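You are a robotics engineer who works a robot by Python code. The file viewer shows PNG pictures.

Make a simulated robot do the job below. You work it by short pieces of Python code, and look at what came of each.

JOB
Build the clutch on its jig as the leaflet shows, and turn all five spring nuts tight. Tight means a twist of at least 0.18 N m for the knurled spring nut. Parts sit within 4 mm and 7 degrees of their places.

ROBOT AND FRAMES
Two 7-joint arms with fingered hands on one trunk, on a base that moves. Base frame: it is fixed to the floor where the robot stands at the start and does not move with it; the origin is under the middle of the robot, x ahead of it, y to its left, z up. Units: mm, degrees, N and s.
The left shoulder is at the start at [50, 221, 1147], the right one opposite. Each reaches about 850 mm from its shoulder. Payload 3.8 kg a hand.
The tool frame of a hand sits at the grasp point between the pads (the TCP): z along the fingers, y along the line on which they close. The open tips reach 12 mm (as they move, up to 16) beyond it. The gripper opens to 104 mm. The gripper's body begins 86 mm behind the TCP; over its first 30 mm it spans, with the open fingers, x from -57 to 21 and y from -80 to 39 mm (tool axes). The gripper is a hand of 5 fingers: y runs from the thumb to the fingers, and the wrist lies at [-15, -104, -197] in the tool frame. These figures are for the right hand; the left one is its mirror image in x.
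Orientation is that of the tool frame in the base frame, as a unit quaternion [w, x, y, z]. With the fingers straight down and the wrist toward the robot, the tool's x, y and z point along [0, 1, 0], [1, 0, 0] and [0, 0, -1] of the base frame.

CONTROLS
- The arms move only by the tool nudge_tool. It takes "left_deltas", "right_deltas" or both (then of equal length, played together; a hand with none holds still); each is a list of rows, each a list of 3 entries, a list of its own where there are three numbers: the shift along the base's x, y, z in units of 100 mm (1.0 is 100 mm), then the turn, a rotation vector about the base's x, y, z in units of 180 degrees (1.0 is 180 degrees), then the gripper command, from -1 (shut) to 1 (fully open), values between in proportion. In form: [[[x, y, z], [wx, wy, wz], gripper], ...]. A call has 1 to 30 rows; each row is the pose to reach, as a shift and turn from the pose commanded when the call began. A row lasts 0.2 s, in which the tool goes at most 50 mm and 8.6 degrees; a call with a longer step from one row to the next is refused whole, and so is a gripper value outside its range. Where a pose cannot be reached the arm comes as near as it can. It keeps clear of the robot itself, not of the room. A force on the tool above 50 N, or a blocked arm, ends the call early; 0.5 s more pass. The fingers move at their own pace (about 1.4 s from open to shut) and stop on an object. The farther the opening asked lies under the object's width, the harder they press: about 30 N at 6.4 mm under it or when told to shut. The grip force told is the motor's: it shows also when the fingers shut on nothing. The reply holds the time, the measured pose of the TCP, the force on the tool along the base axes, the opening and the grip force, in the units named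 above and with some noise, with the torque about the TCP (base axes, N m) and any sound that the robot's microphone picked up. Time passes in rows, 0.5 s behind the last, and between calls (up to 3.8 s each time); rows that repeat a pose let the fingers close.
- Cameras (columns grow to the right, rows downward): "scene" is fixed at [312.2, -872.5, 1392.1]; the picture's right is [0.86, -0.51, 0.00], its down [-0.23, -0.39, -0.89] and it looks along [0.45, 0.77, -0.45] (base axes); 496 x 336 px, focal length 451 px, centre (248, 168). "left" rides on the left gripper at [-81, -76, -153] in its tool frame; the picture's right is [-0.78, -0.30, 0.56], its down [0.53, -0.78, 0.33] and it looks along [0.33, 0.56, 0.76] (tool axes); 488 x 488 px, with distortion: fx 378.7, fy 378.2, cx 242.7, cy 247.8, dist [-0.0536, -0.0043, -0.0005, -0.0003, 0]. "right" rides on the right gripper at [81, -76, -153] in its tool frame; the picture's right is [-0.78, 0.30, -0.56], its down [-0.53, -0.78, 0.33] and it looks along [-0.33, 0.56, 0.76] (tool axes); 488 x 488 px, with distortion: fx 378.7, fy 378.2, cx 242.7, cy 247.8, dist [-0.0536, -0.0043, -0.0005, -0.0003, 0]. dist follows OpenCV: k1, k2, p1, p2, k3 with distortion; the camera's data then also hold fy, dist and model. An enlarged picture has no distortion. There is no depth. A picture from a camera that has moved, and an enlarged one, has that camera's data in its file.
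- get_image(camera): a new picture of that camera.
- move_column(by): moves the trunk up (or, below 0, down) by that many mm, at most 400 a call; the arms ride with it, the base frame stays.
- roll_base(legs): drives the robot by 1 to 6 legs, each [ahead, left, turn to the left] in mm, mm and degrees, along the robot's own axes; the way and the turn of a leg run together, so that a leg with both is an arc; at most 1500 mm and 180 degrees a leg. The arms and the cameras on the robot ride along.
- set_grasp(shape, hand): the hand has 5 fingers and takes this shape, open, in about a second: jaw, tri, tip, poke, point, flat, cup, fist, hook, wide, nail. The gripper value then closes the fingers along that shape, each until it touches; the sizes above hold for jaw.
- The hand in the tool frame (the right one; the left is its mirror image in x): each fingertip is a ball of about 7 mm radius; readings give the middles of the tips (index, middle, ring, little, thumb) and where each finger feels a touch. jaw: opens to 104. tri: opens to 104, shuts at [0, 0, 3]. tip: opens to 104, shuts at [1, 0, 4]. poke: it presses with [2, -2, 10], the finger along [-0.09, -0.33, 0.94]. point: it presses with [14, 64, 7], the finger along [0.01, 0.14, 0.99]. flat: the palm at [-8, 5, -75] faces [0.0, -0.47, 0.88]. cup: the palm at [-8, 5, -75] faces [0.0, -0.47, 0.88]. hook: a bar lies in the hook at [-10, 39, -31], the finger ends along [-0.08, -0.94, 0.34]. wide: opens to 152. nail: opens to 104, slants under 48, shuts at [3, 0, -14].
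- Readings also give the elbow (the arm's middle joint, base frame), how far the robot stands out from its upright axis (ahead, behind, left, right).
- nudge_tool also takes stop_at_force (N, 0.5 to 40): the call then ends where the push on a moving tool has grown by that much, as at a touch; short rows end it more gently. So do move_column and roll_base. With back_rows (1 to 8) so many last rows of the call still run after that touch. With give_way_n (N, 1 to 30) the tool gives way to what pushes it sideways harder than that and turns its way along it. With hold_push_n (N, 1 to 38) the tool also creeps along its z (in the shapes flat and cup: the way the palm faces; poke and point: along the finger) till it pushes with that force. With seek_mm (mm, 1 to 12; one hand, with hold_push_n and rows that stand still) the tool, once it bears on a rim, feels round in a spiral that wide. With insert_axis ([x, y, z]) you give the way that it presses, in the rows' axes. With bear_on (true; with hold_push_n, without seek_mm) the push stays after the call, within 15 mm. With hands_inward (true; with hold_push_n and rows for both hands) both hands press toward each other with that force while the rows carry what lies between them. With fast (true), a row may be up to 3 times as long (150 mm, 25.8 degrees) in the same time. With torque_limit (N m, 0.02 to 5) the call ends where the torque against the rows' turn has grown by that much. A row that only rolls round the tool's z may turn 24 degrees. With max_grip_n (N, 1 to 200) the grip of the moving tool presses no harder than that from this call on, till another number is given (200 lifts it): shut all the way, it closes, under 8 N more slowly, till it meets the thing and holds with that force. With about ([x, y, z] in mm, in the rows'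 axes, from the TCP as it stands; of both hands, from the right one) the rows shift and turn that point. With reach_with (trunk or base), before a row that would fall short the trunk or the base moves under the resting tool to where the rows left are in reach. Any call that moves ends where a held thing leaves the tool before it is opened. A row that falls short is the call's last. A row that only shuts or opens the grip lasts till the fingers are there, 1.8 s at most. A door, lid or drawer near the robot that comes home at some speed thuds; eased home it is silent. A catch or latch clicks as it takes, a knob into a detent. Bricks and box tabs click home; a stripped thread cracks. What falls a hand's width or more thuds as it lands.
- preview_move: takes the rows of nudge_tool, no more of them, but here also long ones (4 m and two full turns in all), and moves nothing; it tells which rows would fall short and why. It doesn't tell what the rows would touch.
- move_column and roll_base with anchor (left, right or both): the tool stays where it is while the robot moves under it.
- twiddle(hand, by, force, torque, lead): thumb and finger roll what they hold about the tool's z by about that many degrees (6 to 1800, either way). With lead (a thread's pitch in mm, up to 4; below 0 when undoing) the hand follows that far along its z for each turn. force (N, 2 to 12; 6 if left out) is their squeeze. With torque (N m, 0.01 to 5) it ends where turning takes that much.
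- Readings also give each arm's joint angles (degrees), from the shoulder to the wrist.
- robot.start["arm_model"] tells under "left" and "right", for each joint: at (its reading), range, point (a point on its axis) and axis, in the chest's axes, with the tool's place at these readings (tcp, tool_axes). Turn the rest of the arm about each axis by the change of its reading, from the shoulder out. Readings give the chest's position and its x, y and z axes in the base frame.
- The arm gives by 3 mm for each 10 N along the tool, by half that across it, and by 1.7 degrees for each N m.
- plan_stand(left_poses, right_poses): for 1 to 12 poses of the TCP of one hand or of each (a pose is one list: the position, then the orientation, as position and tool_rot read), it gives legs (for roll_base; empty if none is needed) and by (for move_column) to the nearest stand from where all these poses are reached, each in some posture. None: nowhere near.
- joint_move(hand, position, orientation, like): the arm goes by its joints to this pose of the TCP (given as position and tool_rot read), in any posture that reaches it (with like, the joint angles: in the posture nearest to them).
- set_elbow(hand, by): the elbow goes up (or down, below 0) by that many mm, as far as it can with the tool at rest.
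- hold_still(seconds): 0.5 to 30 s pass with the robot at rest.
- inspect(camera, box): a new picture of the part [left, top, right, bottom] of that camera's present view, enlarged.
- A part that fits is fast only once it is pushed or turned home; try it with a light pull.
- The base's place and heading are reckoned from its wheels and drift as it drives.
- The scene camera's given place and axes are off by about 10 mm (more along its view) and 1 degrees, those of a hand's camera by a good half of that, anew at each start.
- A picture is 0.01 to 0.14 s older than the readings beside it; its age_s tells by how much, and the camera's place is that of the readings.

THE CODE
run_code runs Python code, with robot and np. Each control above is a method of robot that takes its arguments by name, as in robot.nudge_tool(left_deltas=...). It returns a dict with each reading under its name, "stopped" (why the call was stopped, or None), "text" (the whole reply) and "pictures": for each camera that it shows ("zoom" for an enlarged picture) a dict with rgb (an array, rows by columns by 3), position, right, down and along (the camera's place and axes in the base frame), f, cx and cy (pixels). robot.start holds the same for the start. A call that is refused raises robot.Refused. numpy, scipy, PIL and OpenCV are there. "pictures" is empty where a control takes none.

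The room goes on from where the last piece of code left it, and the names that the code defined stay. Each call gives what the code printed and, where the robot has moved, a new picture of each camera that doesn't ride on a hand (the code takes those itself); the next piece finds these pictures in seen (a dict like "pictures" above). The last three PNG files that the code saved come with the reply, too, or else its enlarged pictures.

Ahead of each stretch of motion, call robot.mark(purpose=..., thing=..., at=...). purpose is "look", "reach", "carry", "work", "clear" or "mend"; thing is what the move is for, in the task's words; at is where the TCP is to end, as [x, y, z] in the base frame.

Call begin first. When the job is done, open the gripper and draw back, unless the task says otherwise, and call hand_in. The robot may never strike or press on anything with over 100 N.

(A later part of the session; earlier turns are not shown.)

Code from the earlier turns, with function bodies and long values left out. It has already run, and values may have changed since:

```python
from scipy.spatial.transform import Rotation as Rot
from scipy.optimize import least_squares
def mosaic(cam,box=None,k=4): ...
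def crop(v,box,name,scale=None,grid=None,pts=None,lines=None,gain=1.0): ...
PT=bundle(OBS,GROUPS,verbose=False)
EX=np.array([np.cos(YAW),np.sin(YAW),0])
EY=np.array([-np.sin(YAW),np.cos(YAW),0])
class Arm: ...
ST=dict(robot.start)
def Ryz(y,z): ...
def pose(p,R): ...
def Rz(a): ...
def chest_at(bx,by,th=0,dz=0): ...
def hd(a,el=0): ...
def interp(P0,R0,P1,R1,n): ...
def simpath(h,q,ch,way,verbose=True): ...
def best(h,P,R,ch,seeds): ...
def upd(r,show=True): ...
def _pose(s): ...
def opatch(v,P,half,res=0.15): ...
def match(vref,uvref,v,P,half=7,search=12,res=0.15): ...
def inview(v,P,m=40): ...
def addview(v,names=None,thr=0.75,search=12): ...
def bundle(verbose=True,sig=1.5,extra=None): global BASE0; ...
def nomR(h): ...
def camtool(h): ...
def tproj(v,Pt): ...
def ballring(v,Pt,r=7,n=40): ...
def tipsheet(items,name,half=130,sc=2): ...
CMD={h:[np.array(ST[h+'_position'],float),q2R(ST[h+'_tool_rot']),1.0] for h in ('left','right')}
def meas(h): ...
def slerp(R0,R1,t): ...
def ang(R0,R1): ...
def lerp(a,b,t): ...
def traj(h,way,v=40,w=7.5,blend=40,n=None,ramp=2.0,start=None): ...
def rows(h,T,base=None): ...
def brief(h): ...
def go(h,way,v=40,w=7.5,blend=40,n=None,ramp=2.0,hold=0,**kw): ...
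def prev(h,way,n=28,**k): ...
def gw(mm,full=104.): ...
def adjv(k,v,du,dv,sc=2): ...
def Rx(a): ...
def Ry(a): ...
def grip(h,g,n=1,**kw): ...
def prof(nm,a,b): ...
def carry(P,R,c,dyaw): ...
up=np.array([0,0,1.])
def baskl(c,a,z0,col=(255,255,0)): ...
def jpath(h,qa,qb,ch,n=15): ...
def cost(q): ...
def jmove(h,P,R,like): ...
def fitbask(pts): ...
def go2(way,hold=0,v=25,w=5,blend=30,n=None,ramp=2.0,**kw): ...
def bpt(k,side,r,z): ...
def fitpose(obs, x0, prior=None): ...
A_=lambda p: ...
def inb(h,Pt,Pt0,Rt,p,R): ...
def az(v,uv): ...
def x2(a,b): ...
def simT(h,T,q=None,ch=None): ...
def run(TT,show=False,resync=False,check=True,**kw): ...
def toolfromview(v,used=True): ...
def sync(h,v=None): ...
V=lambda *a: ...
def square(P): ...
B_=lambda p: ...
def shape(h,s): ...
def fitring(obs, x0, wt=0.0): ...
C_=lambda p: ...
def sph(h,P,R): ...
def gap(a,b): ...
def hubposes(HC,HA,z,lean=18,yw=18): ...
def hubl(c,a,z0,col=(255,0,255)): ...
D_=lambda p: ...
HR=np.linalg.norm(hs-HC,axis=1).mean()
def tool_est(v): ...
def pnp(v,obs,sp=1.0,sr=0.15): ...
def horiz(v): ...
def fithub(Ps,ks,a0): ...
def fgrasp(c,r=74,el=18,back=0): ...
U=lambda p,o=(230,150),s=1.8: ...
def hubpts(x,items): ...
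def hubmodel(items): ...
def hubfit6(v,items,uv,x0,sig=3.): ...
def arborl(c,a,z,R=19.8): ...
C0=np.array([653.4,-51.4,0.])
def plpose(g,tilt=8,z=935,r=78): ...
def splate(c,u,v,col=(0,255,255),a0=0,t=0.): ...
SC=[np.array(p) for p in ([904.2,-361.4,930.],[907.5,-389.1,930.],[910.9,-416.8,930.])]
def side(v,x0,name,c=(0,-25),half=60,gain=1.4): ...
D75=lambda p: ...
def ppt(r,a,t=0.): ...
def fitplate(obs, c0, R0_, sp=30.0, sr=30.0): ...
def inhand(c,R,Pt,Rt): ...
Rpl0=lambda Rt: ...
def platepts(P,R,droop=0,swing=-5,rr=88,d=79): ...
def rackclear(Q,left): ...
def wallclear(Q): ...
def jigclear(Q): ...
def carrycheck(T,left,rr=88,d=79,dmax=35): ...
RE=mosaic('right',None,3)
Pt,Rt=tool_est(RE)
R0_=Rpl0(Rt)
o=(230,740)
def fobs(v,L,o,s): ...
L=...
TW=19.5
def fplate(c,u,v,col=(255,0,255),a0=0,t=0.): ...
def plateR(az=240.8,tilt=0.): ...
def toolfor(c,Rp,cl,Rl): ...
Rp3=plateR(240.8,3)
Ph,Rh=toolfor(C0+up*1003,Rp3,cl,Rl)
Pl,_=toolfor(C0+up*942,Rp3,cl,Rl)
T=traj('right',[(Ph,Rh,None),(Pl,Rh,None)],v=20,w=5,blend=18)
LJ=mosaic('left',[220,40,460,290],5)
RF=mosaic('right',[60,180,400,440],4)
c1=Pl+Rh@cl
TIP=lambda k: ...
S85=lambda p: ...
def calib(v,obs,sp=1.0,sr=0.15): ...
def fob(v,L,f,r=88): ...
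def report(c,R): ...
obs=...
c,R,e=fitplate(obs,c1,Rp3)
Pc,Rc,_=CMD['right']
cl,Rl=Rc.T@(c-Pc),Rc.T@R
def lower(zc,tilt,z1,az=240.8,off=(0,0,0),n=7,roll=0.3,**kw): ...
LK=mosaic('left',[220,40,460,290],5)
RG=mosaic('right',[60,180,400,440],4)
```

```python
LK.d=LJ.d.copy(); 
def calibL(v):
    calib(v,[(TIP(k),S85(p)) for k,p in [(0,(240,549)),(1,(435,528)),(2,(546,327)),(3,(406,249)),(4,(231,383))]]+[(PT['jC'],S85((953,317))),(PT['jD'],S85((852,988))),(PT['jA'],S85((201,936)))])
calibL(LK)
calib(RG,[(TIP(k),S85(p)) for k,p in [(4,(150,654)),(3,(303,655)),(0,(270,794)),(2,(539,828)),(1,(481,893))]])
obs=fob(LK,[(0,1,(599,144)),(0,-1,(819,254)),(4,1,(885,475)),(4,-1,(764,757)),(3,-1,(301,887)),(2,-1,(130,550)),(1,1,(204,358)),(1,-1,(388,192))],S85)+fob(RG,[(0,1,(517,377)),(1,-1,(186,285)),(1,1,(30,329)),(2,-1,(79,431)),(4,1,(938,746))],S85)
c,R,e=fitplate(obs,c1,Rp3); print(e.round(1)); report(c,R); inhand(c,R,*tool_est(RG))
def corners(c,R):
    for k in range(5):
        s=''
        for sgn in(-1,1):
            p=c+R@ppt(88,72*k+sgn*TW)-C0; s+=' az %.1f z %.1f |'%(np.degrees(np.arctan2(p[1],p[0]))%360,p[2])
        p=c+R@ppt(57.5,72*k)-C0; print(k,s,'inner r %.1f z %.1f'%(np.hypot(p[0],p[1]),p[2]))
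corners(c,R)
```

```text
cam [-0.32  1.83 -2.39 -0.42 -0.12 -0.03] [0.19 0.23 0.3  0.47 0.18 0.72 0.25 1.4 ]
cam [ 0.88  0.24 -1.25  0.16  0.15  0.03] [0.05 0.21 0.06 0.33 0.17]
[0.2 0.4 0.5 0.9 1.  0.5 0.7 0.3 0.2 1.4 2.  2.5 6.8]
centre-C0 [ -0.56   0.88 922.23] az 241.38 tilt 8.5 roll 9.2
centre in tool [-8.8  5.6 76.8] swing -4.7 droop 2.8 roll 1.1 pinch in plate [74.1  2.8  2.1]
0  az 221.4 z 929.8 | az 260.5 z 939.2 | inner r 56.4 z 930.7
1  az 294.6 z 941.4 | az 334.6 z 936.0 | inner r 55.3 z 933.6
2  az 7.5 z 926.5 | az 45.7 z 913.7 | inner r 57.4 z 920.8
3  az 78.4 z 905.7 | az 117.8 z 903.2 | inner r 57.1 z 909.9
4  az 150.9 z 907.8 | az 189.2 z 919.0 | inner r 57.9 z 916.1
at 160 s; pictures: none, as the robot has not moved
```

```python
Pc,Rc,_=CMD['right']; cl,Rl=Rc.T@(c-Pc),Rc.T@R
Pt_,Rt_=toolfor(C0+up*920.0,plateR(240.5,9.5)@Rx(2.0),cl,Rl); print(Pt_-Pc,ang(Rt_,Rc))
r=go('right',[(Pt_,Rt_,None)],n=4,stop_at_force=4)
print(ST['right_fingertips'])
LL=mosaic('left',[220,40,460,290],5)
crop(LL,[0,0,LL.img.shape[1],LL.img.shape[0]],'a.png',0.85,gain=1.2)
```

```text
[-0.15 -0.27 -1.11] 7.584806357858628
  > right_touch: [[7.4, 3.2, 3.6], [-8.6, 2.2, 4.6], -, -, [-2.8, -0.9, 1.7]]
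right t=161.2 P [ 616.  -119.5  935.2] cmd [ 617.31 -118.38  934.6 ] dang 0.2 F [0.6, 0.2, -0.7] M [-0.1, 0.03, 0.0] w 0.0 gf 30.1 q [0, 17, -10, 123, 42, -75, 144]
[[7.3, 7.1, 4.0], [-9.0, 6.0, 3.4], [-24.7, -4.1, -65.9], [-37.8, -4.6, -71.4], [-1.6, -6.3, 2.9]]
at 161 s; pictures: scene, a.png
```

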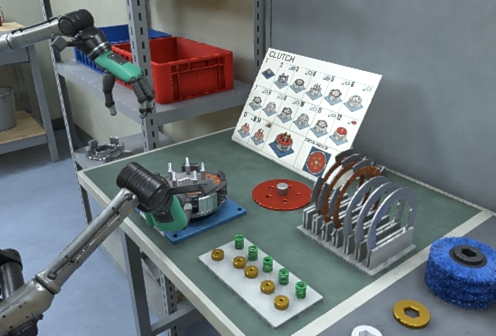

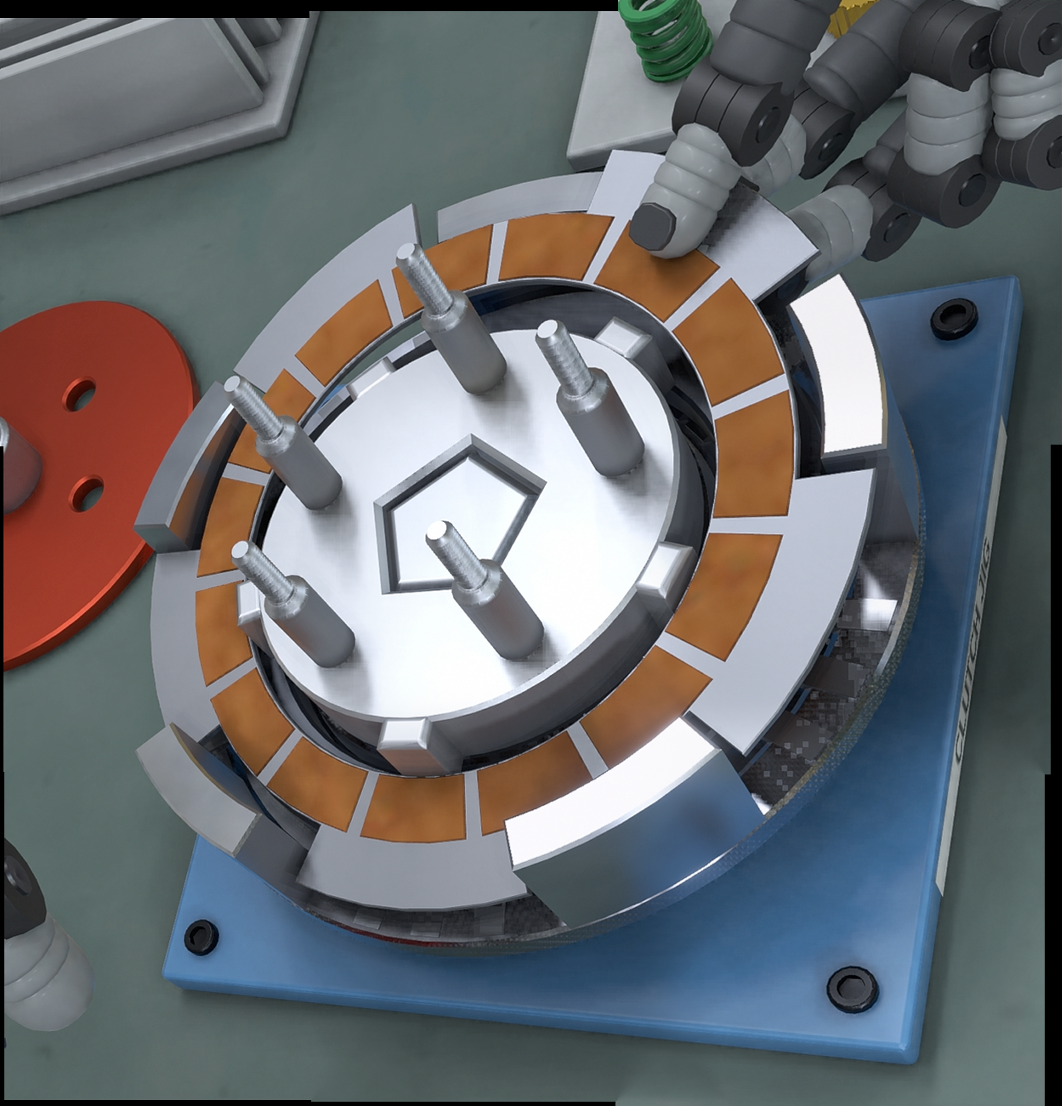

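```python
P,R,_=CMD['right']
Pb=P+hd(241)*36-up*1
robot.mark(purpose='clear',thing='friction plate',at=[float(a) for a in Pb])
g9=gw(9)
T=[(P,R,g9)]+traj('right',[(Pb,R,g9)],n=5,start=(P,R,g9))
r=run({'right':T}); print(ST['right_fingertips'])
LM=mosaic('left',[220,40,460,290],5)
RH_=mosaic('right',[60,180,400,440],4)
crop(LM,[0,0,LM.img.shape[1],LM.img.shape[0]],'a.png',0.85,gain=1.2)
crop(RH_,[0,0,RH_.img.shape[1],RH_.img.shape[0]],'b.png',0.85,gain=1.2)
```

```text
right t=163.4 P [ 598.7 -152.6  934.4] cmd [ 599.86 -149.87  933.6 ] dang 0.3 F [0.0, -0.5, 0.4] M [0.01, 0.0, -0.02] w 6.7 gf 0.1 q [-6, 20, -4, 126, 47, -75, 140]
[[9.1, 12.1, 5.2], [-8.5, 11.1, 4.4], [-25.2, -7.2, -56.1], [-36.9, -8.2, -61.6], [-1.3, -12.3, 3.3]]
at 163 s; pictures: scene, a.png, b.png
```

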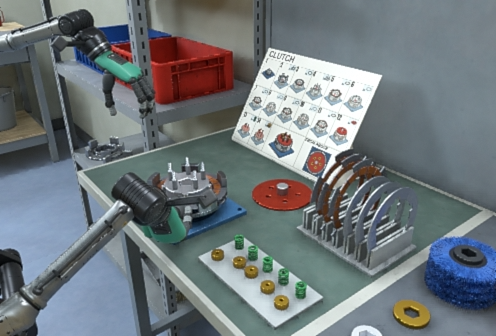

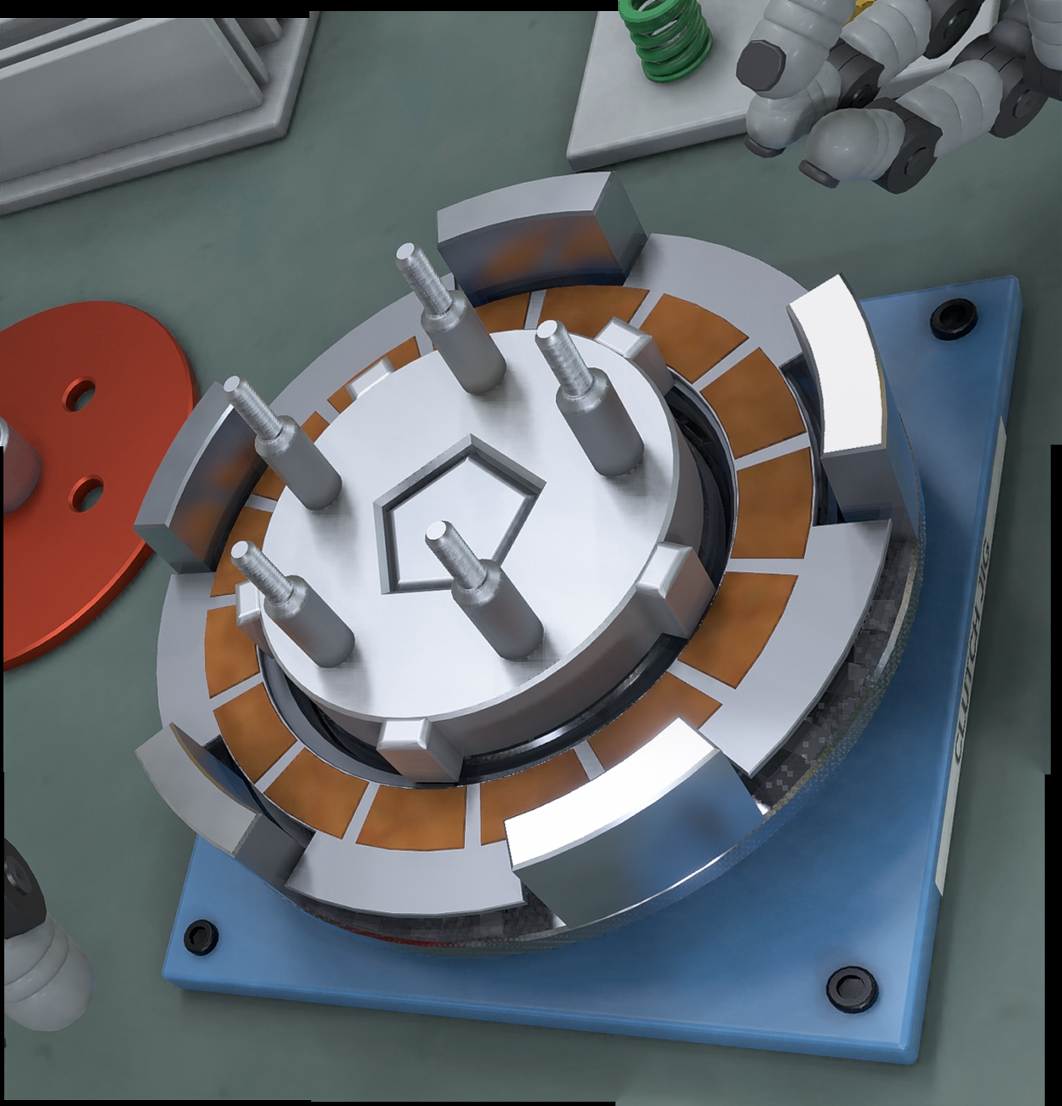

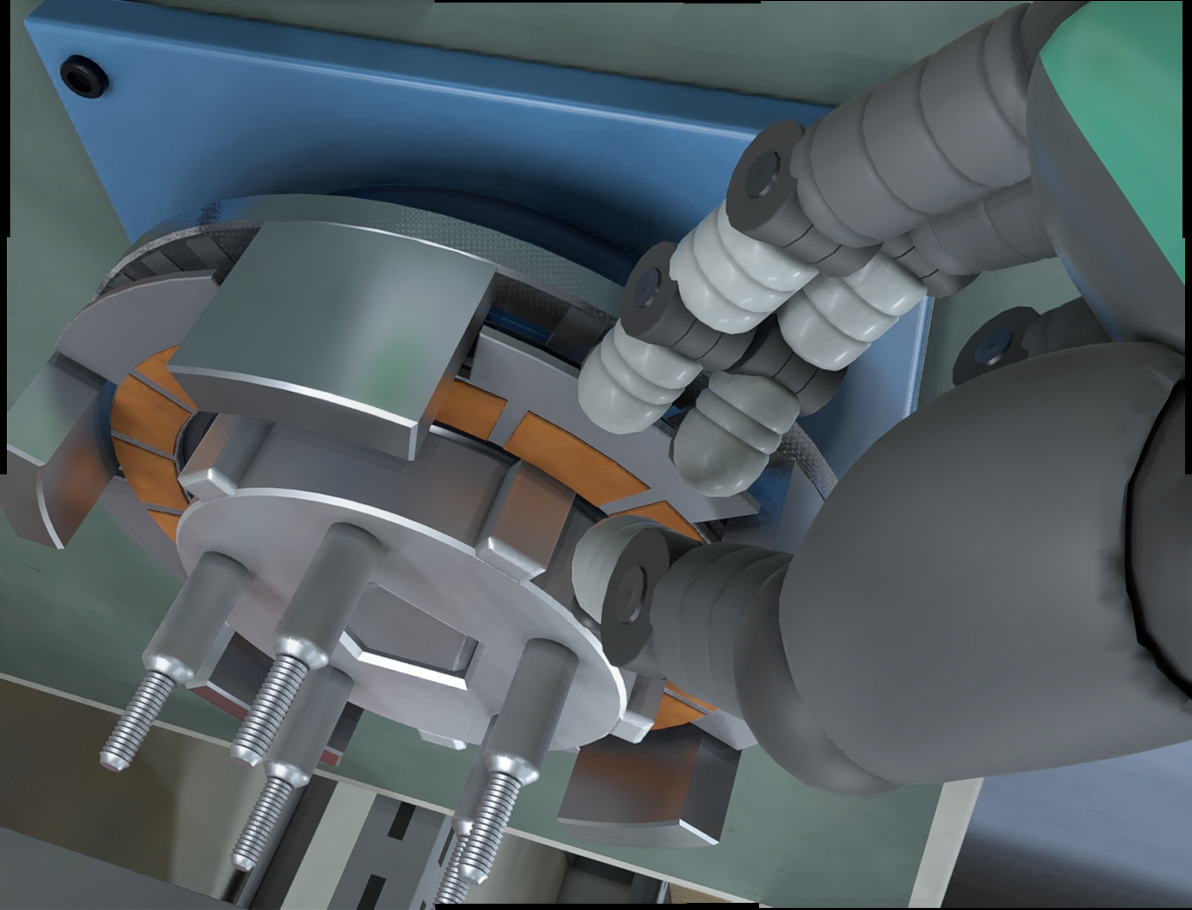

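```python
calibL(LM)
calib(RH_,[(TIP(k),S85(p)) for k,p in [(4,(112,765)),(3,(243,757)),(0,(242,865)),(2,(473,878))]])
obs=fob(LM,[(0,1,(651,235)),(4,1,(888,520)),(4,-1,(749,775)),(3,1,(523,903)),(3,-1,(286,887)),(2,-1,(171,574))],S85)+fob(RH_,[(0,1,(480,332)),(0,-1,(759,513))],S85)
c,R,e=fitplate(obs,C0+up*907,plateR(241,0)); print(e.round(1)); report(c,R)
def handclear(T):
    # least height of the hand's box over tray and bench along a path
    B=np.array([[x,y,z] for x in(-58,24) for y in(-60,41) for z in(-35,-129)]+[[x,y,10] for x in(-16,16) for y in(-22,22)]+[[81+a,-76+b,-153] for a in(-25,25) for b in(-25,25)])
    return [int((P+B@R.T)[:,2].min()) for P,R,g in T]
Ps,Rs=fgrasp(SC[2],65,back=24)
P,R,g=CMD['right']
T=traj('right',[([690,-300,985],slerp(R,Rs,0.6),gw(12)),(Ps-EX*25+up*5,Rs,None),(Ps,Rs,None)],v=36,w=7.8,blend=[70,15]); print(len(T),simT('right',T)[:3],handclear(T)); print(np.array([t[0] for t in T]).round())
```

```text
cam [-0.26  1.75 -2.41 -0.42 -0.12 -0.03] [0.19 0.23 0.3  0.47 0.19 0.71 0.25 1.39]
cam [ 0.73  0.39 -1.72 -0.04 -0.02 -0.15] [0.21 0.3  0.14 0.22]
[0.4 0.1 0.4 0.3 0.3 0.3 0.3 0.3]
centre-C0 [  0.8    0.3  905.56] az 240.28 tilt 0.3 roll 0.4
15 (np.float64(0.0031193248094171363), np.float64(15.839859151530618), np.float64(9.046032510379877)) [894, 897, 901, 906, 911, 917, 922, 926, 927, 926, 923, 921, 919, 915, 914]
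[[ 603. -155.  935.]
 [ 612. -171.  941.]
 [ 625. -191.  948.]
 [ 637. -212.  955.]
 [ 649. -232.  962.]
 [ 662. -253.  969.]
 [ 675. -274.  975.]
 [ 691. -297.  979.]
 [ 708. -321.  979.]
 [ 729. -347.  977.]
 [ 750. -372.  973.]
 [ 771. -397.  969.]
 [ 793. -423.  965.]
 [ 815. -428.  960.]
 [ 824. -427.  959.]]
at 163 s; pictures: none, as the robot has not moved
```

```python
robot.mark(purpose='reach',thing='steel plate',at=[float(a) for a in fgrasp(SC[2],65)[0]])
r=run({'right':T+[T[-1]]}); print(ST['right_fingertips'])
RI=mosaic('right',[40,120,380,460],4)
L=[]
for c_ in SC: L+=splate(c_,up,-EX)
crop(RI,[0,0,RI.img.shape[1],RI.img.shape[0]],'a.png',0.75,gain=1.2,lines=L)
crop(RI,[0,0,RI.img.shape[1],RI.img.shape[0]],'b.png',0.75,gain=1.2)
```

```text
right t=167.0 P [ 822.7 -430.   960.6] cmd [ 823.56 -427.37  958.58] dang 0.1 F [0.9, 0.3, 0.5] M [0.01, 0.03, 0.03] w 8.3 gf 0.1 q [22, 30, -17, 87, -32, -49, 147]
[[8.8, 13.6, 5.1], [-9.1, 13.3, 3.6], [-25.2, -7.2, -56.1], [-36.9, -8.2, -61.6], [-1.0, -14.7, 3.0]]
at 167 s; pictures: scene, a.png, b.png
```

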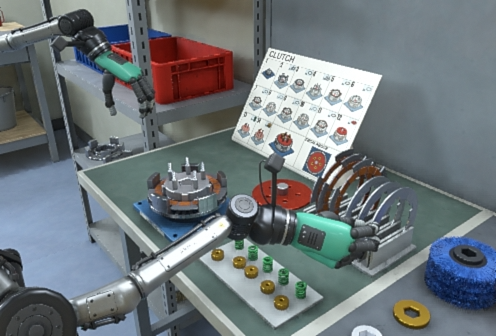

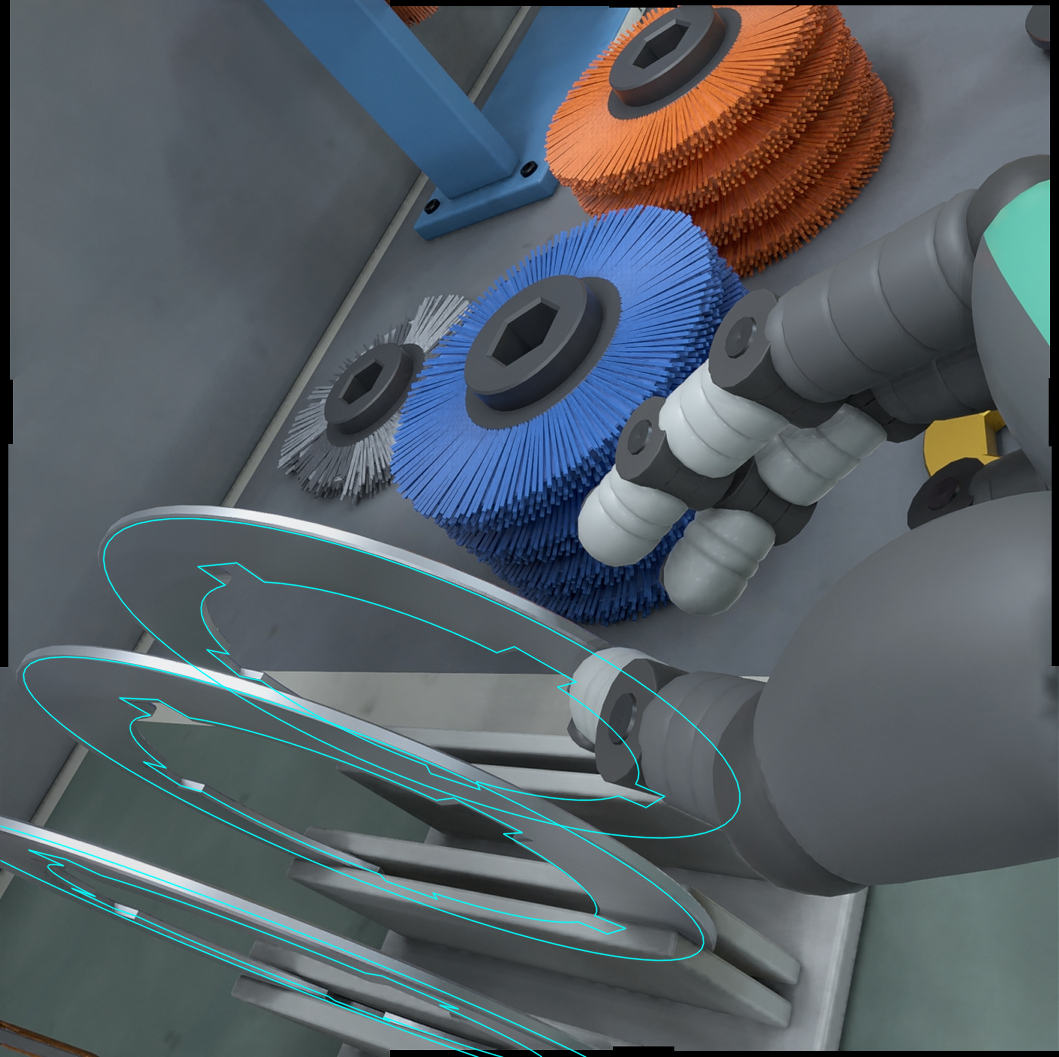

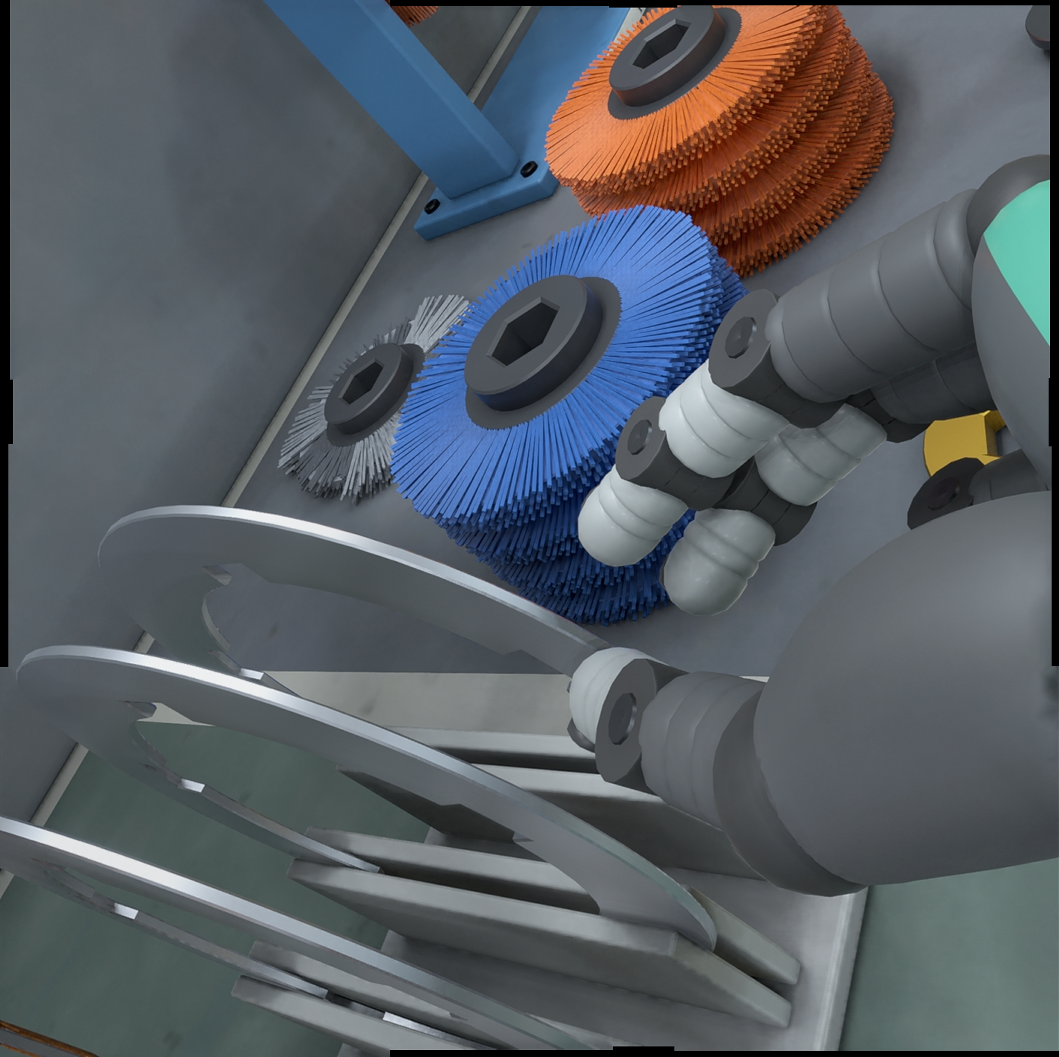

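```python
def approach(v,cmid,r,side,name):
    """cmid: centre of the plate's mid plane as this view has it; side: offset of the plate in tool y on the way in"""
    Pt,Rt=tool_est(v); Pc,Rc,g=CMD['right']; print('view - cmd',(Pt-Pc).round(1),'ang',round(ang(Rt,Rc),2))
    G,RG_=fgrasp(cmid,r); G=G-(Pt-Pc); Rn=RG_@Rt.T@Rc
    y=RG_[:,1]; z=RG_[:,2]
    r_=go('right',[(G-y*side-z*17,Rn,None),(G-y*side,Rn,None)],n=5,blend=2,stop_at_force=4)
    if r_['stopped']: return None
    r_=run({'right':[(G,Rn,-1)]*3}); print(ST['right_fingertips'])
    return G,Rn
res=approach(RI,SC[2]-EY*1.15,65,-3.2,'steel plate')
if res and ST['right_grasp_force']>20:
    G,Rn=res
    robot.mark(purpose='carry',thing='steel plate',at=[620.,-110.,935.])
    r=go('right',[(G+up*16,None,None)],n=4,hold=2); print(ST['right_fingertips'])
RJ=mosaic('right',[0,100,400,488],3)
crop(RJ,[0,0,RJ.img.shape[1],RJ.img.shape[0]],'a.png',0.8,gain=1.2,lines=splate(SC[2]+up*16,up,-EX))
```

```text
view - cmd [-0.1 -1.4  2. ] ang 0.19
right t=168.6 P [ 846.2 -427.8  949.9] cmd [ 846.82 -427.5   949.17] dang 0.3 F [0.1, -0.3, 0.1] M [0.01, -0.02, 0.0] w 8.3 gf 0.0 q [27, 27, -19, 79, -34, -46, 149]
  > right_mean force: [0.89, 0.44, 0.37]
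  > right_touch: [[10.2, 1.3, 4.5], [-8.0, 0.5, 2.9], -, -, [0.7, -1.1, 3.0]]
right t=169.7 P [ 845.2 -425.7  950. ] cmd [ 846.44 -424.32  949.17] dang 0.2 F [-0.6, 0.1, -0.6] M [0.01, 0.02, 0.0] w 0.0 gf 30.2 q [26, 27, -19, 79, -34, -46, 149]
[[10.3, 4.7, 4.1], [-7.9, 5.0, 2.9], [-24.5, -7.5, -58.4], [-35.4, -7.3, -64.9], [-0.3, -6.2, 3.3]]
  > right_mean force: [0.13, 0.13, -1.22]
  > right_touch: [[9.5, 0.9, 3.6], [-7.7, 0.7, 3.2], -, -, [-0.2, -1.7, 2.4]]
right t=171.1 P [ 846.5 -424.7  967.3] cmd [ 846.44 -424.32  965.17] dang 0.2 F [0.2, 0.3, -1.6] M [-0.03, 0.08, -0.02] w 0.0 gf 30.4 q [27, 28, -18, 82, -32, -48, 146]
[[10.3, 4.7, 4.1], [-7.9, 5.0, 2.9], [-25.3, -4.6, -66.0], [-36.5, -6.6, -71.2], [-0.3, -6.2, 3.3]]
at 171 s; pictures: scene, a.png
```

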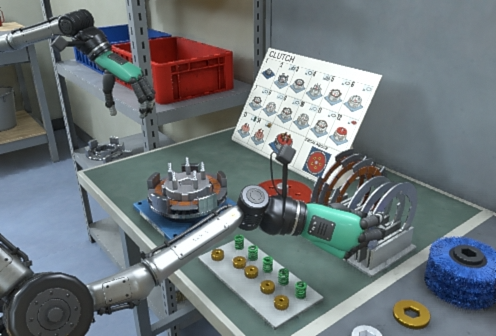

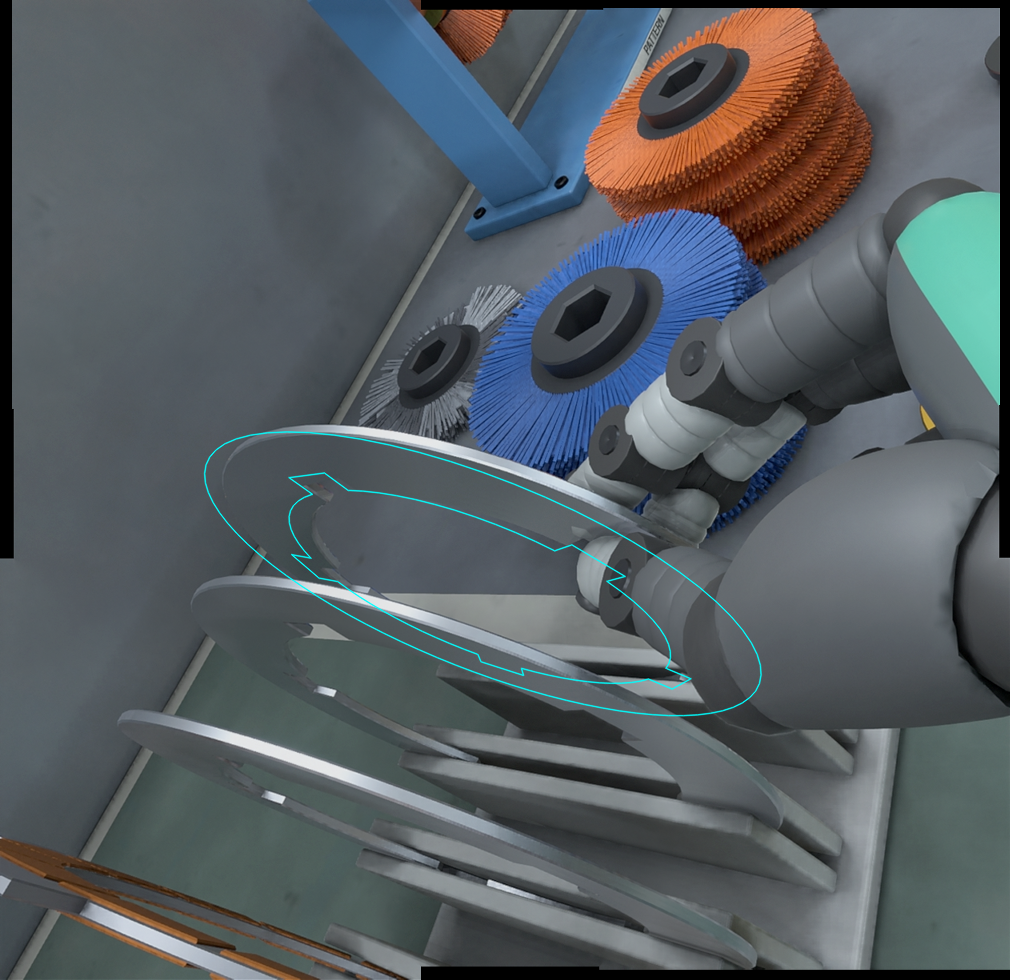

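```python
def Rin(swing,droop,roll):
    R0=np.stack([[0,0,-1.],[1.,0,0],[0,-1.,0]],1)
    return Rz(roll)@Rx(-droop)@Ry(swing)@R0
Rl0=Rin(-4.5,3,5); print(Rl0, Rpl0(np.eye(3)))
inhand(np.array([0,0,3.3])-Rl0[:,0]*65,Rl0,np.zeros(3),np.eye(3))
def carrypath(r,left,mid,zc=947,roll=5,swing=-4.5,droop=3,rr=74,v=30,W2=None):
    Rl0=Rin(swing,droop,roll); cl0=np.array([0,0.8,3.3])-Rl0[:,0]*r
    P,R,_=CMD['right']
    Ph,Rh=toolfor(C0+up*1006,plateR(240.8,3),cl0,Rl0); Pl=Ph+up*(zc-1006)
    way=[(P+m,slerp(R,Rh,f),None) for m,f in mid]+[(Ph,Rh,None),(Pl,Rh,None)]
    T=traj('right',way,v=v,w=7.5,blend=[20]+[50]*(len(mid)-1)+[22])
    for P_,R_,g in T:
        k=max(0,-R_[2,1]); Q=np.vstack([platepts(P_,R_,dr*k,rr=rr,d=r) for dr in (0,8)])
        print(P_.round(),'rack %.0f wall %.0f jig %.0f'%(rackclear(Q,left),wallclear(Q),jigclear(Q)))
    print(len(T),simT('right',T)[:3])
    return T,cl0,Rl0
T,cl0,Rl0=carrypath(65,['F2','F3','F4','S1','S2'],[(up*42-EX*25,0),(up*75-EX*150+EY*15,0.15)])
```

```text
[[ 0.08  0.99  0.09]
 [-0.05  0.09 -0.99]
 [-1.    0.08  0.05]] [[-0.  1. -0.]
 [-0.  0. -1.]
 [-1.  0. -0.]]
centre in tool [-5.4  2.9 68. ] swing -4.7 droop 2.6 roll 5.2 pinch in plate [65.  0.  0.]
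[ 843. -425.  971.] rack 27 wall 0 jig 325
[ 832. -426.  990.] rack 27 wall 0 jig 323
[ 812. -427. 1009.] rack 24 wall 7 jig 316
[ 784. -427. 1017.] rack 15 wall 15 jig 305
[ 757. -427. 1024.] rack 6 wall 24 jig 293
[ 729. -426. 1031.] rack 1 wall 40 jig 279
[ 704. -415. 1036.] rack 18 wall 57 jig 252
[ 688. -391. 1037.] rack 11 wall 67 jig 213
[ 681. -364. 1034.] rack 16 wall 71 jig 172
[ 674. -337. 1032.] rack 20 wall 74 jig 132
[ 667. -309. 1029.] rack 39 wall 81 jig 93
[ 661. -281. 1026.] rack 62 wall 99 jig 57
[ 654. -254. 1024.] rack 85 wall 119 jig 30
[ 648. -226. 1021.] rack 109 wall 139 jig 26
[ 641. -199. 1019.] rack 132 wall 156 jig 0
[ 634. -171. 1016.] rack 157 wall 174 jig 1
[ 628. -144. 1013.] rack 183 wall 192 jig 10
[ 621. -117. 1006.] rack 208 wall 209 jig 28
[ 620. -111.  980.] rack 211 wall 202 jig 30
[ 620. -111.  958.] rack 209 wall 195 jig 9
[ 620. -111.  951.] rack 209 wall 193 jig 2
21 (np.float64(0.004534952476950656), np.float64(11.366135596655226), np.float64(7.81734044035926))
at 171 s; pictures: none, as the robot has not moved
```

```python
def carrypath(r,left,mid,zc=947,roll=5,swing=-4.5,droop=3,rr=74,v=30,show=True):
    Rl0=Rin(swing,droop,roll); cl0=np.array([0,0.8,3.3])-Rl0[:,0]*r
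    P,R,_=CMD['right']
    Ph,Rh=toolfor(C0+up*1008,plateR(240.8,3),cl0,Rl0); Pl=Ph+up*(zc-1008)
    way=[(P+m,slerp(R,Rh,f),None) for m,f in mid]+[(Ph+[25,-70,26],slerp(R,Rh,0.88),None),(Ph,Rh,None),(Pl,Rh,None)]
    T=traj('right',way,v=v,w=7.8,blend=[20]+[40]*(len(mid)-1)+[35,22]); out=[]
    for P_,R_,g in T:
        k=max(0,-R_[2,1]); Q=np.vstack([platepts(P_,R_,dr*k,rr=rr,d=r) for dr in (0,8)])
        out.append([*P_,rackclear(Q,left),wallclear(Q),jigclear(Q)])
    if show: print(np.array(out).round().astype(int))
    print(len(T),simT('right',T)[:3])
    return T,cl0,Rl0
T,cl0,Rl0=carrypath(65,['F2','F3','F4','S1','S2'],[(up*42-EX*25,0),(up*85-EX*150,0.02)])
```

```text
[[ 843 -425  972   27    0  325]
 [ 831 -426  991   27    0  323]
 [ 810 -429 1011   27    9  318]
 [ 783 -432 1021   26   19  312]
 [ 755 -435 1030   26   32  308]
 [ 727 -438 1040   25   50  304]
 [ 701 -429 1048   27   68  283]
 [ 690 -404 1048   27   74  243]
 [ 685 -378 1047   18   76  202]
 [ 679 -352 1046   22   79  162]
 [ 674 -326 1045   29   84  123]
 [ 669 -300 1044   51   96   87]
 [ 664 -274 1042   73  116   60]
 [ 658 -248 1041   95  138   45]
 [ 653 -222 1040  116  156   27]
 [ 647 -195 1038  138  171   22]
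 [ 639 -167 1032  162  185   27]
 [ 630 -140 1023  187  198   25]
 [ 622 -116 1009  209  211   31]
 [ 620 -111  981  211  203   31]
 [ 620 -111  959  209  195    9]
 [ 620 -111  951  209  193    2]]
22 (np.float64(0.004529371286498136), np.float64(11.739282052104642), np.float64(7.568079019519644))
at 171 s; pictures: none, as the robot has not moved
```

```python
r=run({'right':T+[T[-1]]}); print(ST['right_fingertips'])
def look2():
    a=mosaic('left',[220,40,460,290],5); b=mosaic('right',[60,180,400,440],4); return a,b
def show2(a,b,lines=None,gain=1.2):
    crop(a,[0,0,a.img.shape[1],a.img.shape[0]],'a.png',0.85,gain=gain,lines=lines)
    crop(b,[0,0,b.img.shape[1],b.img.shape[0]],'b.png',0.85,gain=gain,lines=lines)
LN,RK=look2(); calibL(LN); show2(LN,RK)
```

```text
> right_touch: [[9.1, 0.6, 4.4], [-7.9, 2.4, 3.6], -, -, [1.7, -1.8, 2.0]]
right t=176.1 P [ 618.9 -110.8  955.1] cmd [ 619.84 -110.77  951.2 ] dang 0.1 F [-1.3, -0.3, -2.1] M [-0.1, 0.07, 0.01] w 0.0 gf 30.7 q [-2, 15, -8, 123, 45, -70, 140]
[[10.3, 4.7, 4.1], [-7.9, 5.0, 2.9], [-24.8, -4.5, -65.4], [-36.5, -6.6, -71.2], [1.0, -6.7, 3.5]]
cam [-0.33  1.74 -2.4  -0.42 -0.12 -0.03] [0.19 0.23 0.3  0.47 0.18 0.71 0.25 1.4 ]
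at 176 s; pictures: scene, a.png, b.png
```

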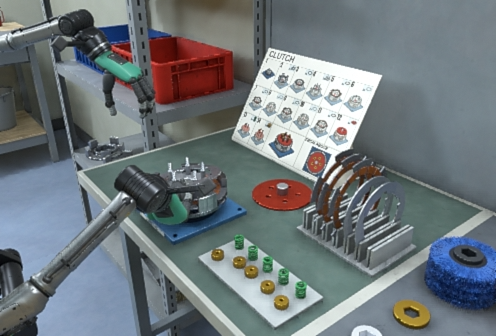

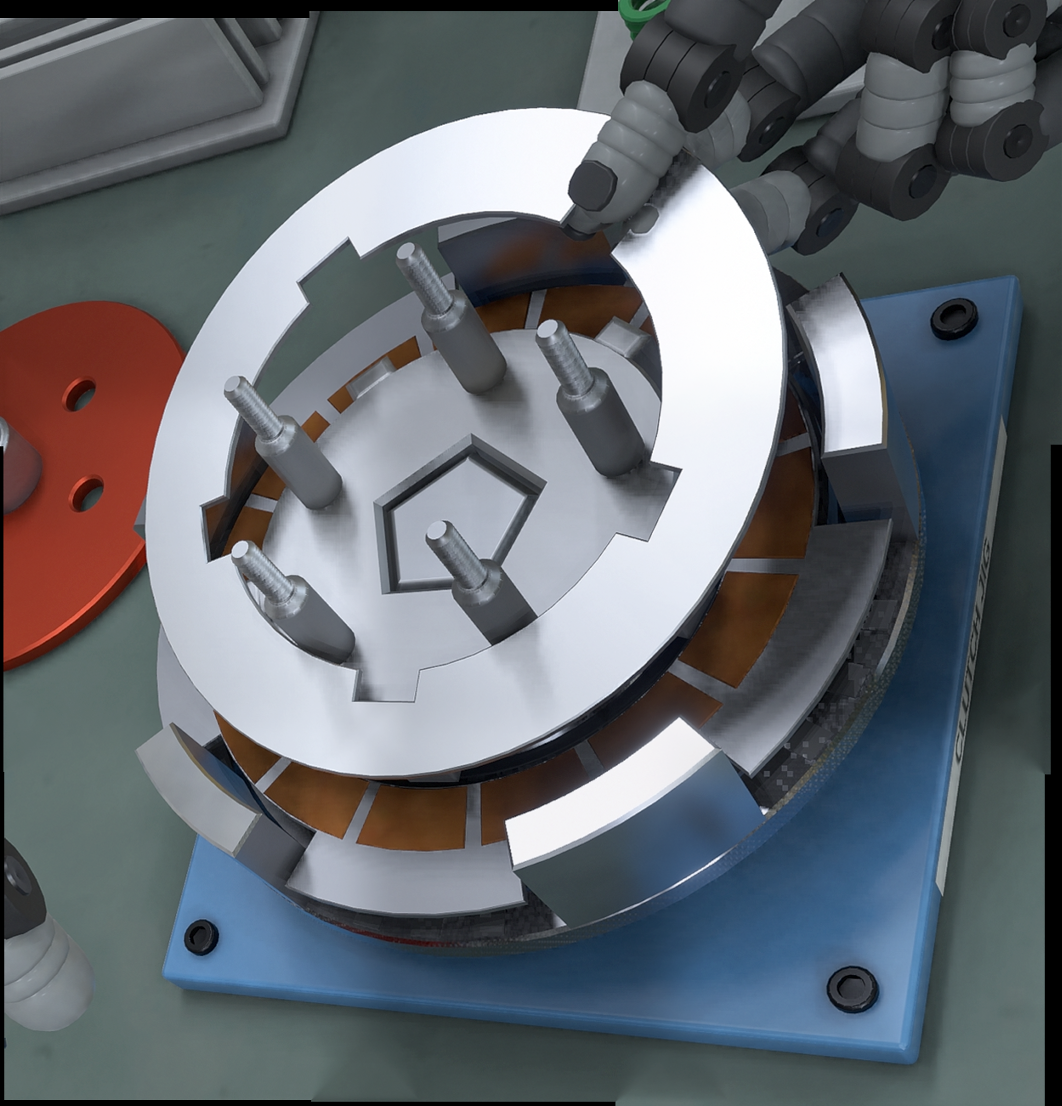

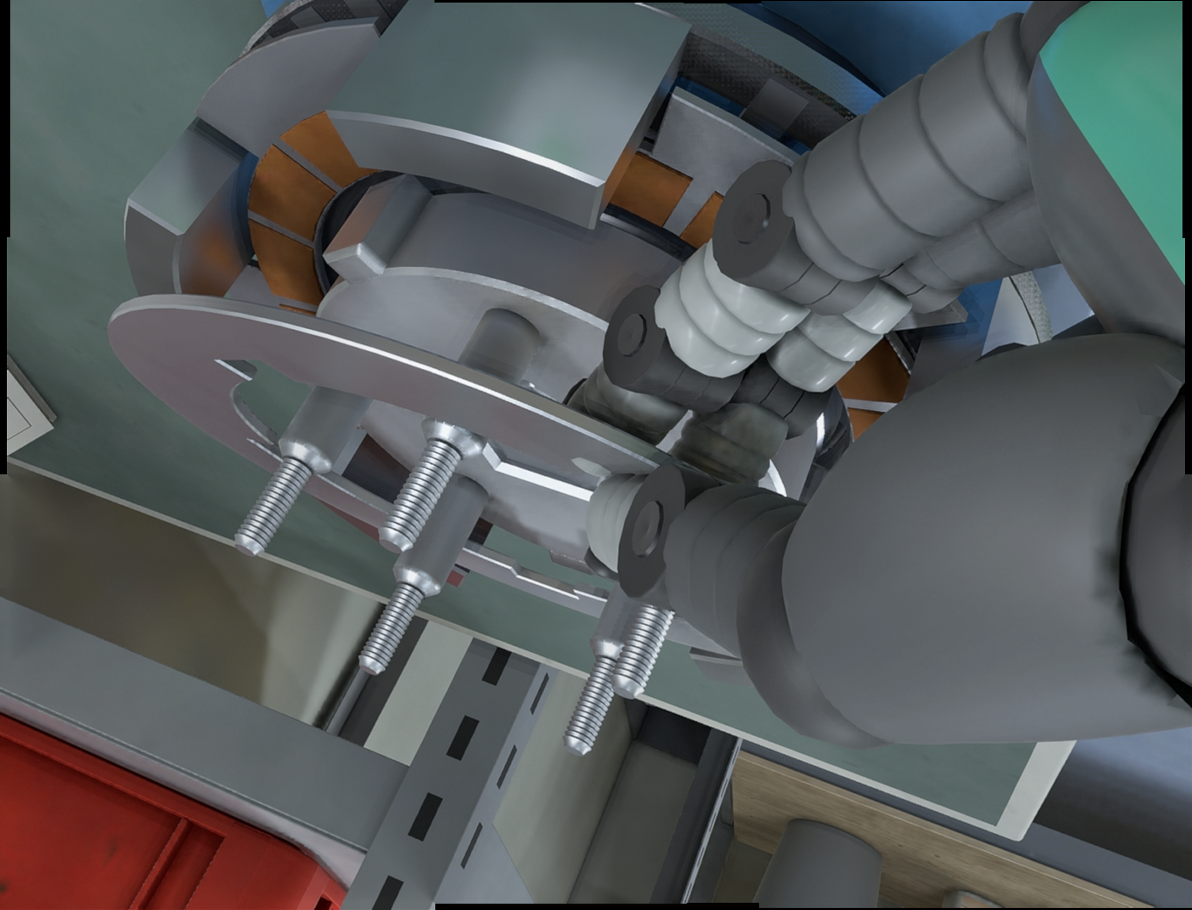

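```python
crop(RK,[100,300,900,900],'a.png',1.6,gain=1.1)
```

```text
at 176 s; pictures: a.png
```

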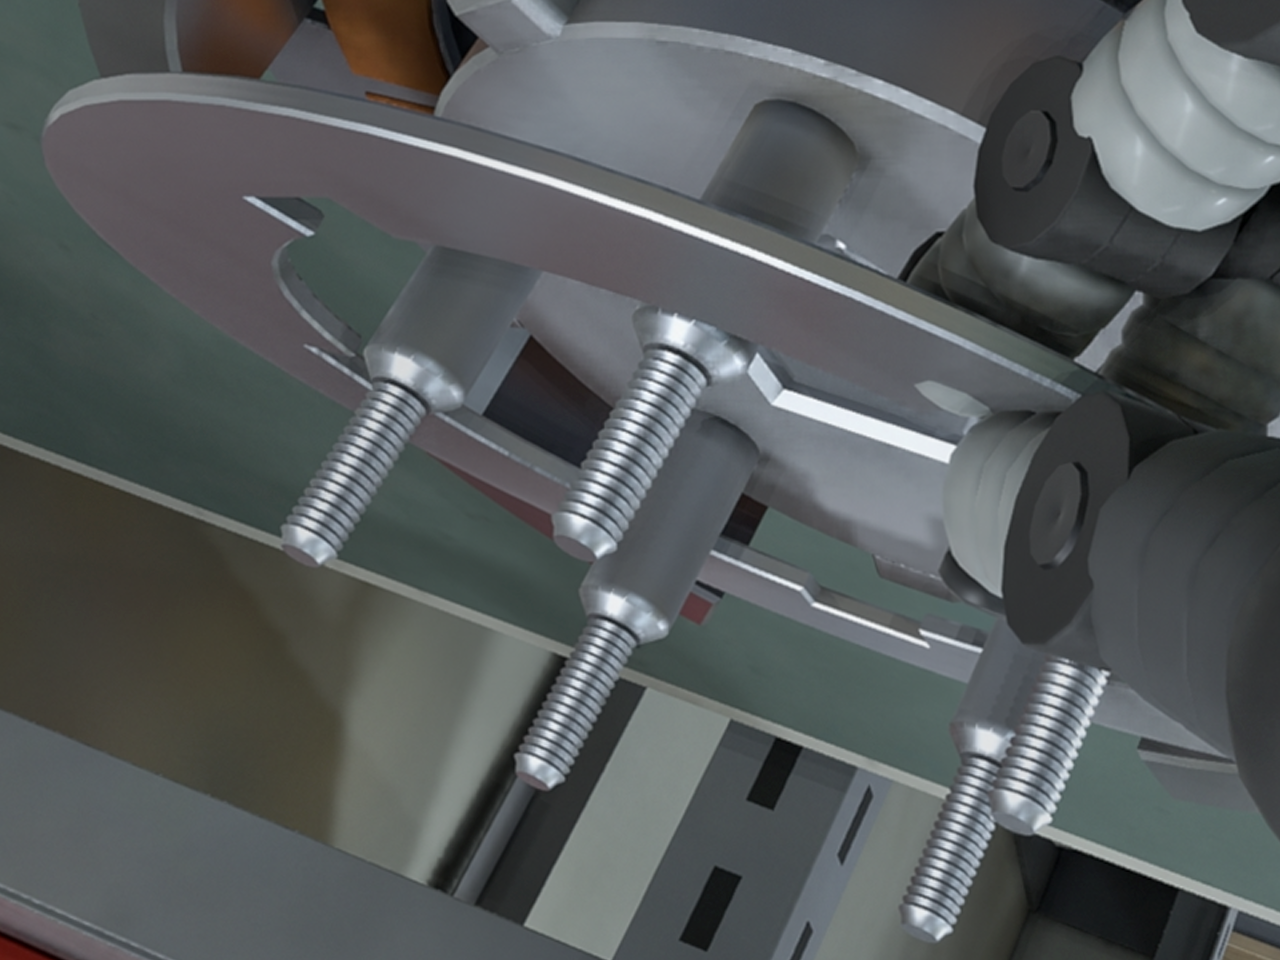

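```python
K16=lambda p:U(p,(100,300),1.6)
calib(RK,[(TIP(k),K16(p)) for k,p in [(4,(303,555)),(3,(577,549)),(0,(535,781)),(2,(1018,826)),(1,(921,934))]])
SD=np.array([74.,51.,57.5,7.])  # outer r, inner r, notch depth, notch half width
def npt(k,sgn,kind,D):
    x=D[2] if kind=='o' else np.sqrt(D[1]**2-D[3]**2)
    return Rz(72*k)@np.array([x,sgn*D[3],1.15])
def cdist(v,c,R,r,uv,t=1.15):
    a=np.radians(np.arange(0,360.5,1.)); Q=c+np.stack([r*np.cos(a),r*np.sin(a),t+0*a],1)@R.T; q=v.proj(Q)
    d=q[1:]-q[:-1]; s=np.clip(((uv-q[:-1])*d).sum(1)/(d*d).sum(1),0,1); e=uv-q[:-1]-s[:,None]*d; i=(e*e).sum(1).argmin()
    return (d[i,0]*e[i,1]-d[i,1]*e[i,0])/np.linalg.norm(d[i])*np.linalg.norm(Q[i]-v.pos0)/v.f
def fitsteel(corn,edges,c0,R0_,free=False):
    global SD
    RR=lambda x:Rot.from_rotvec(np.radians(x[3:6])).as_matrix()@R0_
    def f(x):
        D=SD+x[6:] if free else SD; R=RR(x); c=c0+x[:3]; out=[]
        for v,k,sgn,kind,uv in corn:
            Pw=c+R@npt(k,sgn,kind,D); out+=list((v.proj(Pw)-uv)*np.linalg.norm(Pw-v.pos0)/v.f)
        for v,i,uv in edges: out.append(cdist(v,c,R,D[i],uv))
        return np.r_[np.array(out)/0.3,x[:6]/30]
    s=least_squares(f,np.zeros(10 if free else 6),loss='soft_l1',f_scale=2); e=f(s.x)[:-6]*0.3
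    if free: SD=SD+s.x[6:]; print('dims',SD)
    print('res',np.abs(e[:2*len(corn)]).reshape(-1,2).max(1).round(1),e[2*len(corn):].round(1))
    return c0+s.x[:3],RR(s.x)
cn=lambda v,f,L:[(v,k,s,kd,f(p)) for k,s,kd,p in L]
ed=lambda v,f,i,L:[(v,i,f(p)) for p in L]
corn=cn(LN,S85,[(1,-1,'o',(349,237)),(1,1,'o',(296,283)),(1,-1,'i',(360,257)),(1,1,'i',(306,301)),(2,-1,'o',(201,507)),(2,1,'o',(206,560)),(2,-1,'i',(226,494)),(3,-1,'o',(353,701)),(3,1,'o',(415,701)),(3,-1,'i',(357,669)),(3,1,'i',(420,669)),(4,-1,'o',(648,540)),(4,1,'o',(681,469)),(4,-1,'i',(616,533)),(4,1,'i',(649,461)),(0,1,'i',(560,222)),(0,-1,'i',(612,252))])
corn+=cn(RK,K16,[(1,1,'o',(245,198)),(1,-1,'o',(326,197)),(1,1,'i',(308,235)),(2,1,'o',(304,346)),(3,-1,'o',(811,604)),(3,1,'o',(928,646)),(3,-1,'i',(800,587))])
edges=ed(LN,S85,0,[(545,108),(146,520),(370,777),(786,360)])+ed(RK,K16,0,[(200,104),(500,172),(800,277),(44,147)])
c,R=fitsteel(corn,edges,C0+up*949,plateR(241,3),free=True); report(c,R); inhand(c,R,*tool_est(RK)); print(tool_est(RK)[0],CMD['right'][0])
def splate(c,u,v,col=(255,0,255),a0=0,t=1.15):
    R=np.stack([u,v,np.cross(u,v)],1); o=[]; h=np.degrees(np.arcsin(SD[3]/SD[1]))
    for k in range(5): o+=[npt(k,-1,'o',SD),npt(k,1,'o',SD)]+[ppt(SD[1],72*k+a,1.15) for a in np.linspace(h,72-h,12)]
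    o=np.array(o+o[:1]); o[:,2]=t
    return [(c+o@R.T,col),(c+np.array([ppt(SD[0],a,t) for a in range(0,361,5)])@R.T,col)]
show2(LN,RK,splate(c,R[:,0],R[:,1])+hubl(C0,61,906,(0,255,0))[:1])
```

```text
cam [ 1.36 -1.07 -2.27 -0.12 -0.11  0.  ] [0.11 0.08 0.01 0.19 0.16]
dims [73.78 51.11 57.5   7.45]
res [ 0.2  0.6  0.   0.5  0.4  0.6  0.5  0.3  0.3  0.1  0.3  0.2  0.1  0.2  0.   0.2  0.4  0.2  0.3  0.4 10.3  0.6  0.5  0.5] [-0.3 -0.2  0.3  0.6 -0.3 -0.2  0.1 -0.2]
centre-C0 [  0.3   -7.54 942.66] az 238.07 tilt 9.3 roll 7.3
centre in tool [-2.8 10.  62. ] swing -2.6 droop 9.1 roll -2.0 pinch in plate [59.6  0.2  0.6]
[ 620.91 -111.61  952.91] [ 619.84 -110.77  951.2 ]
at 176 s; pictures: a.png, b.png
```

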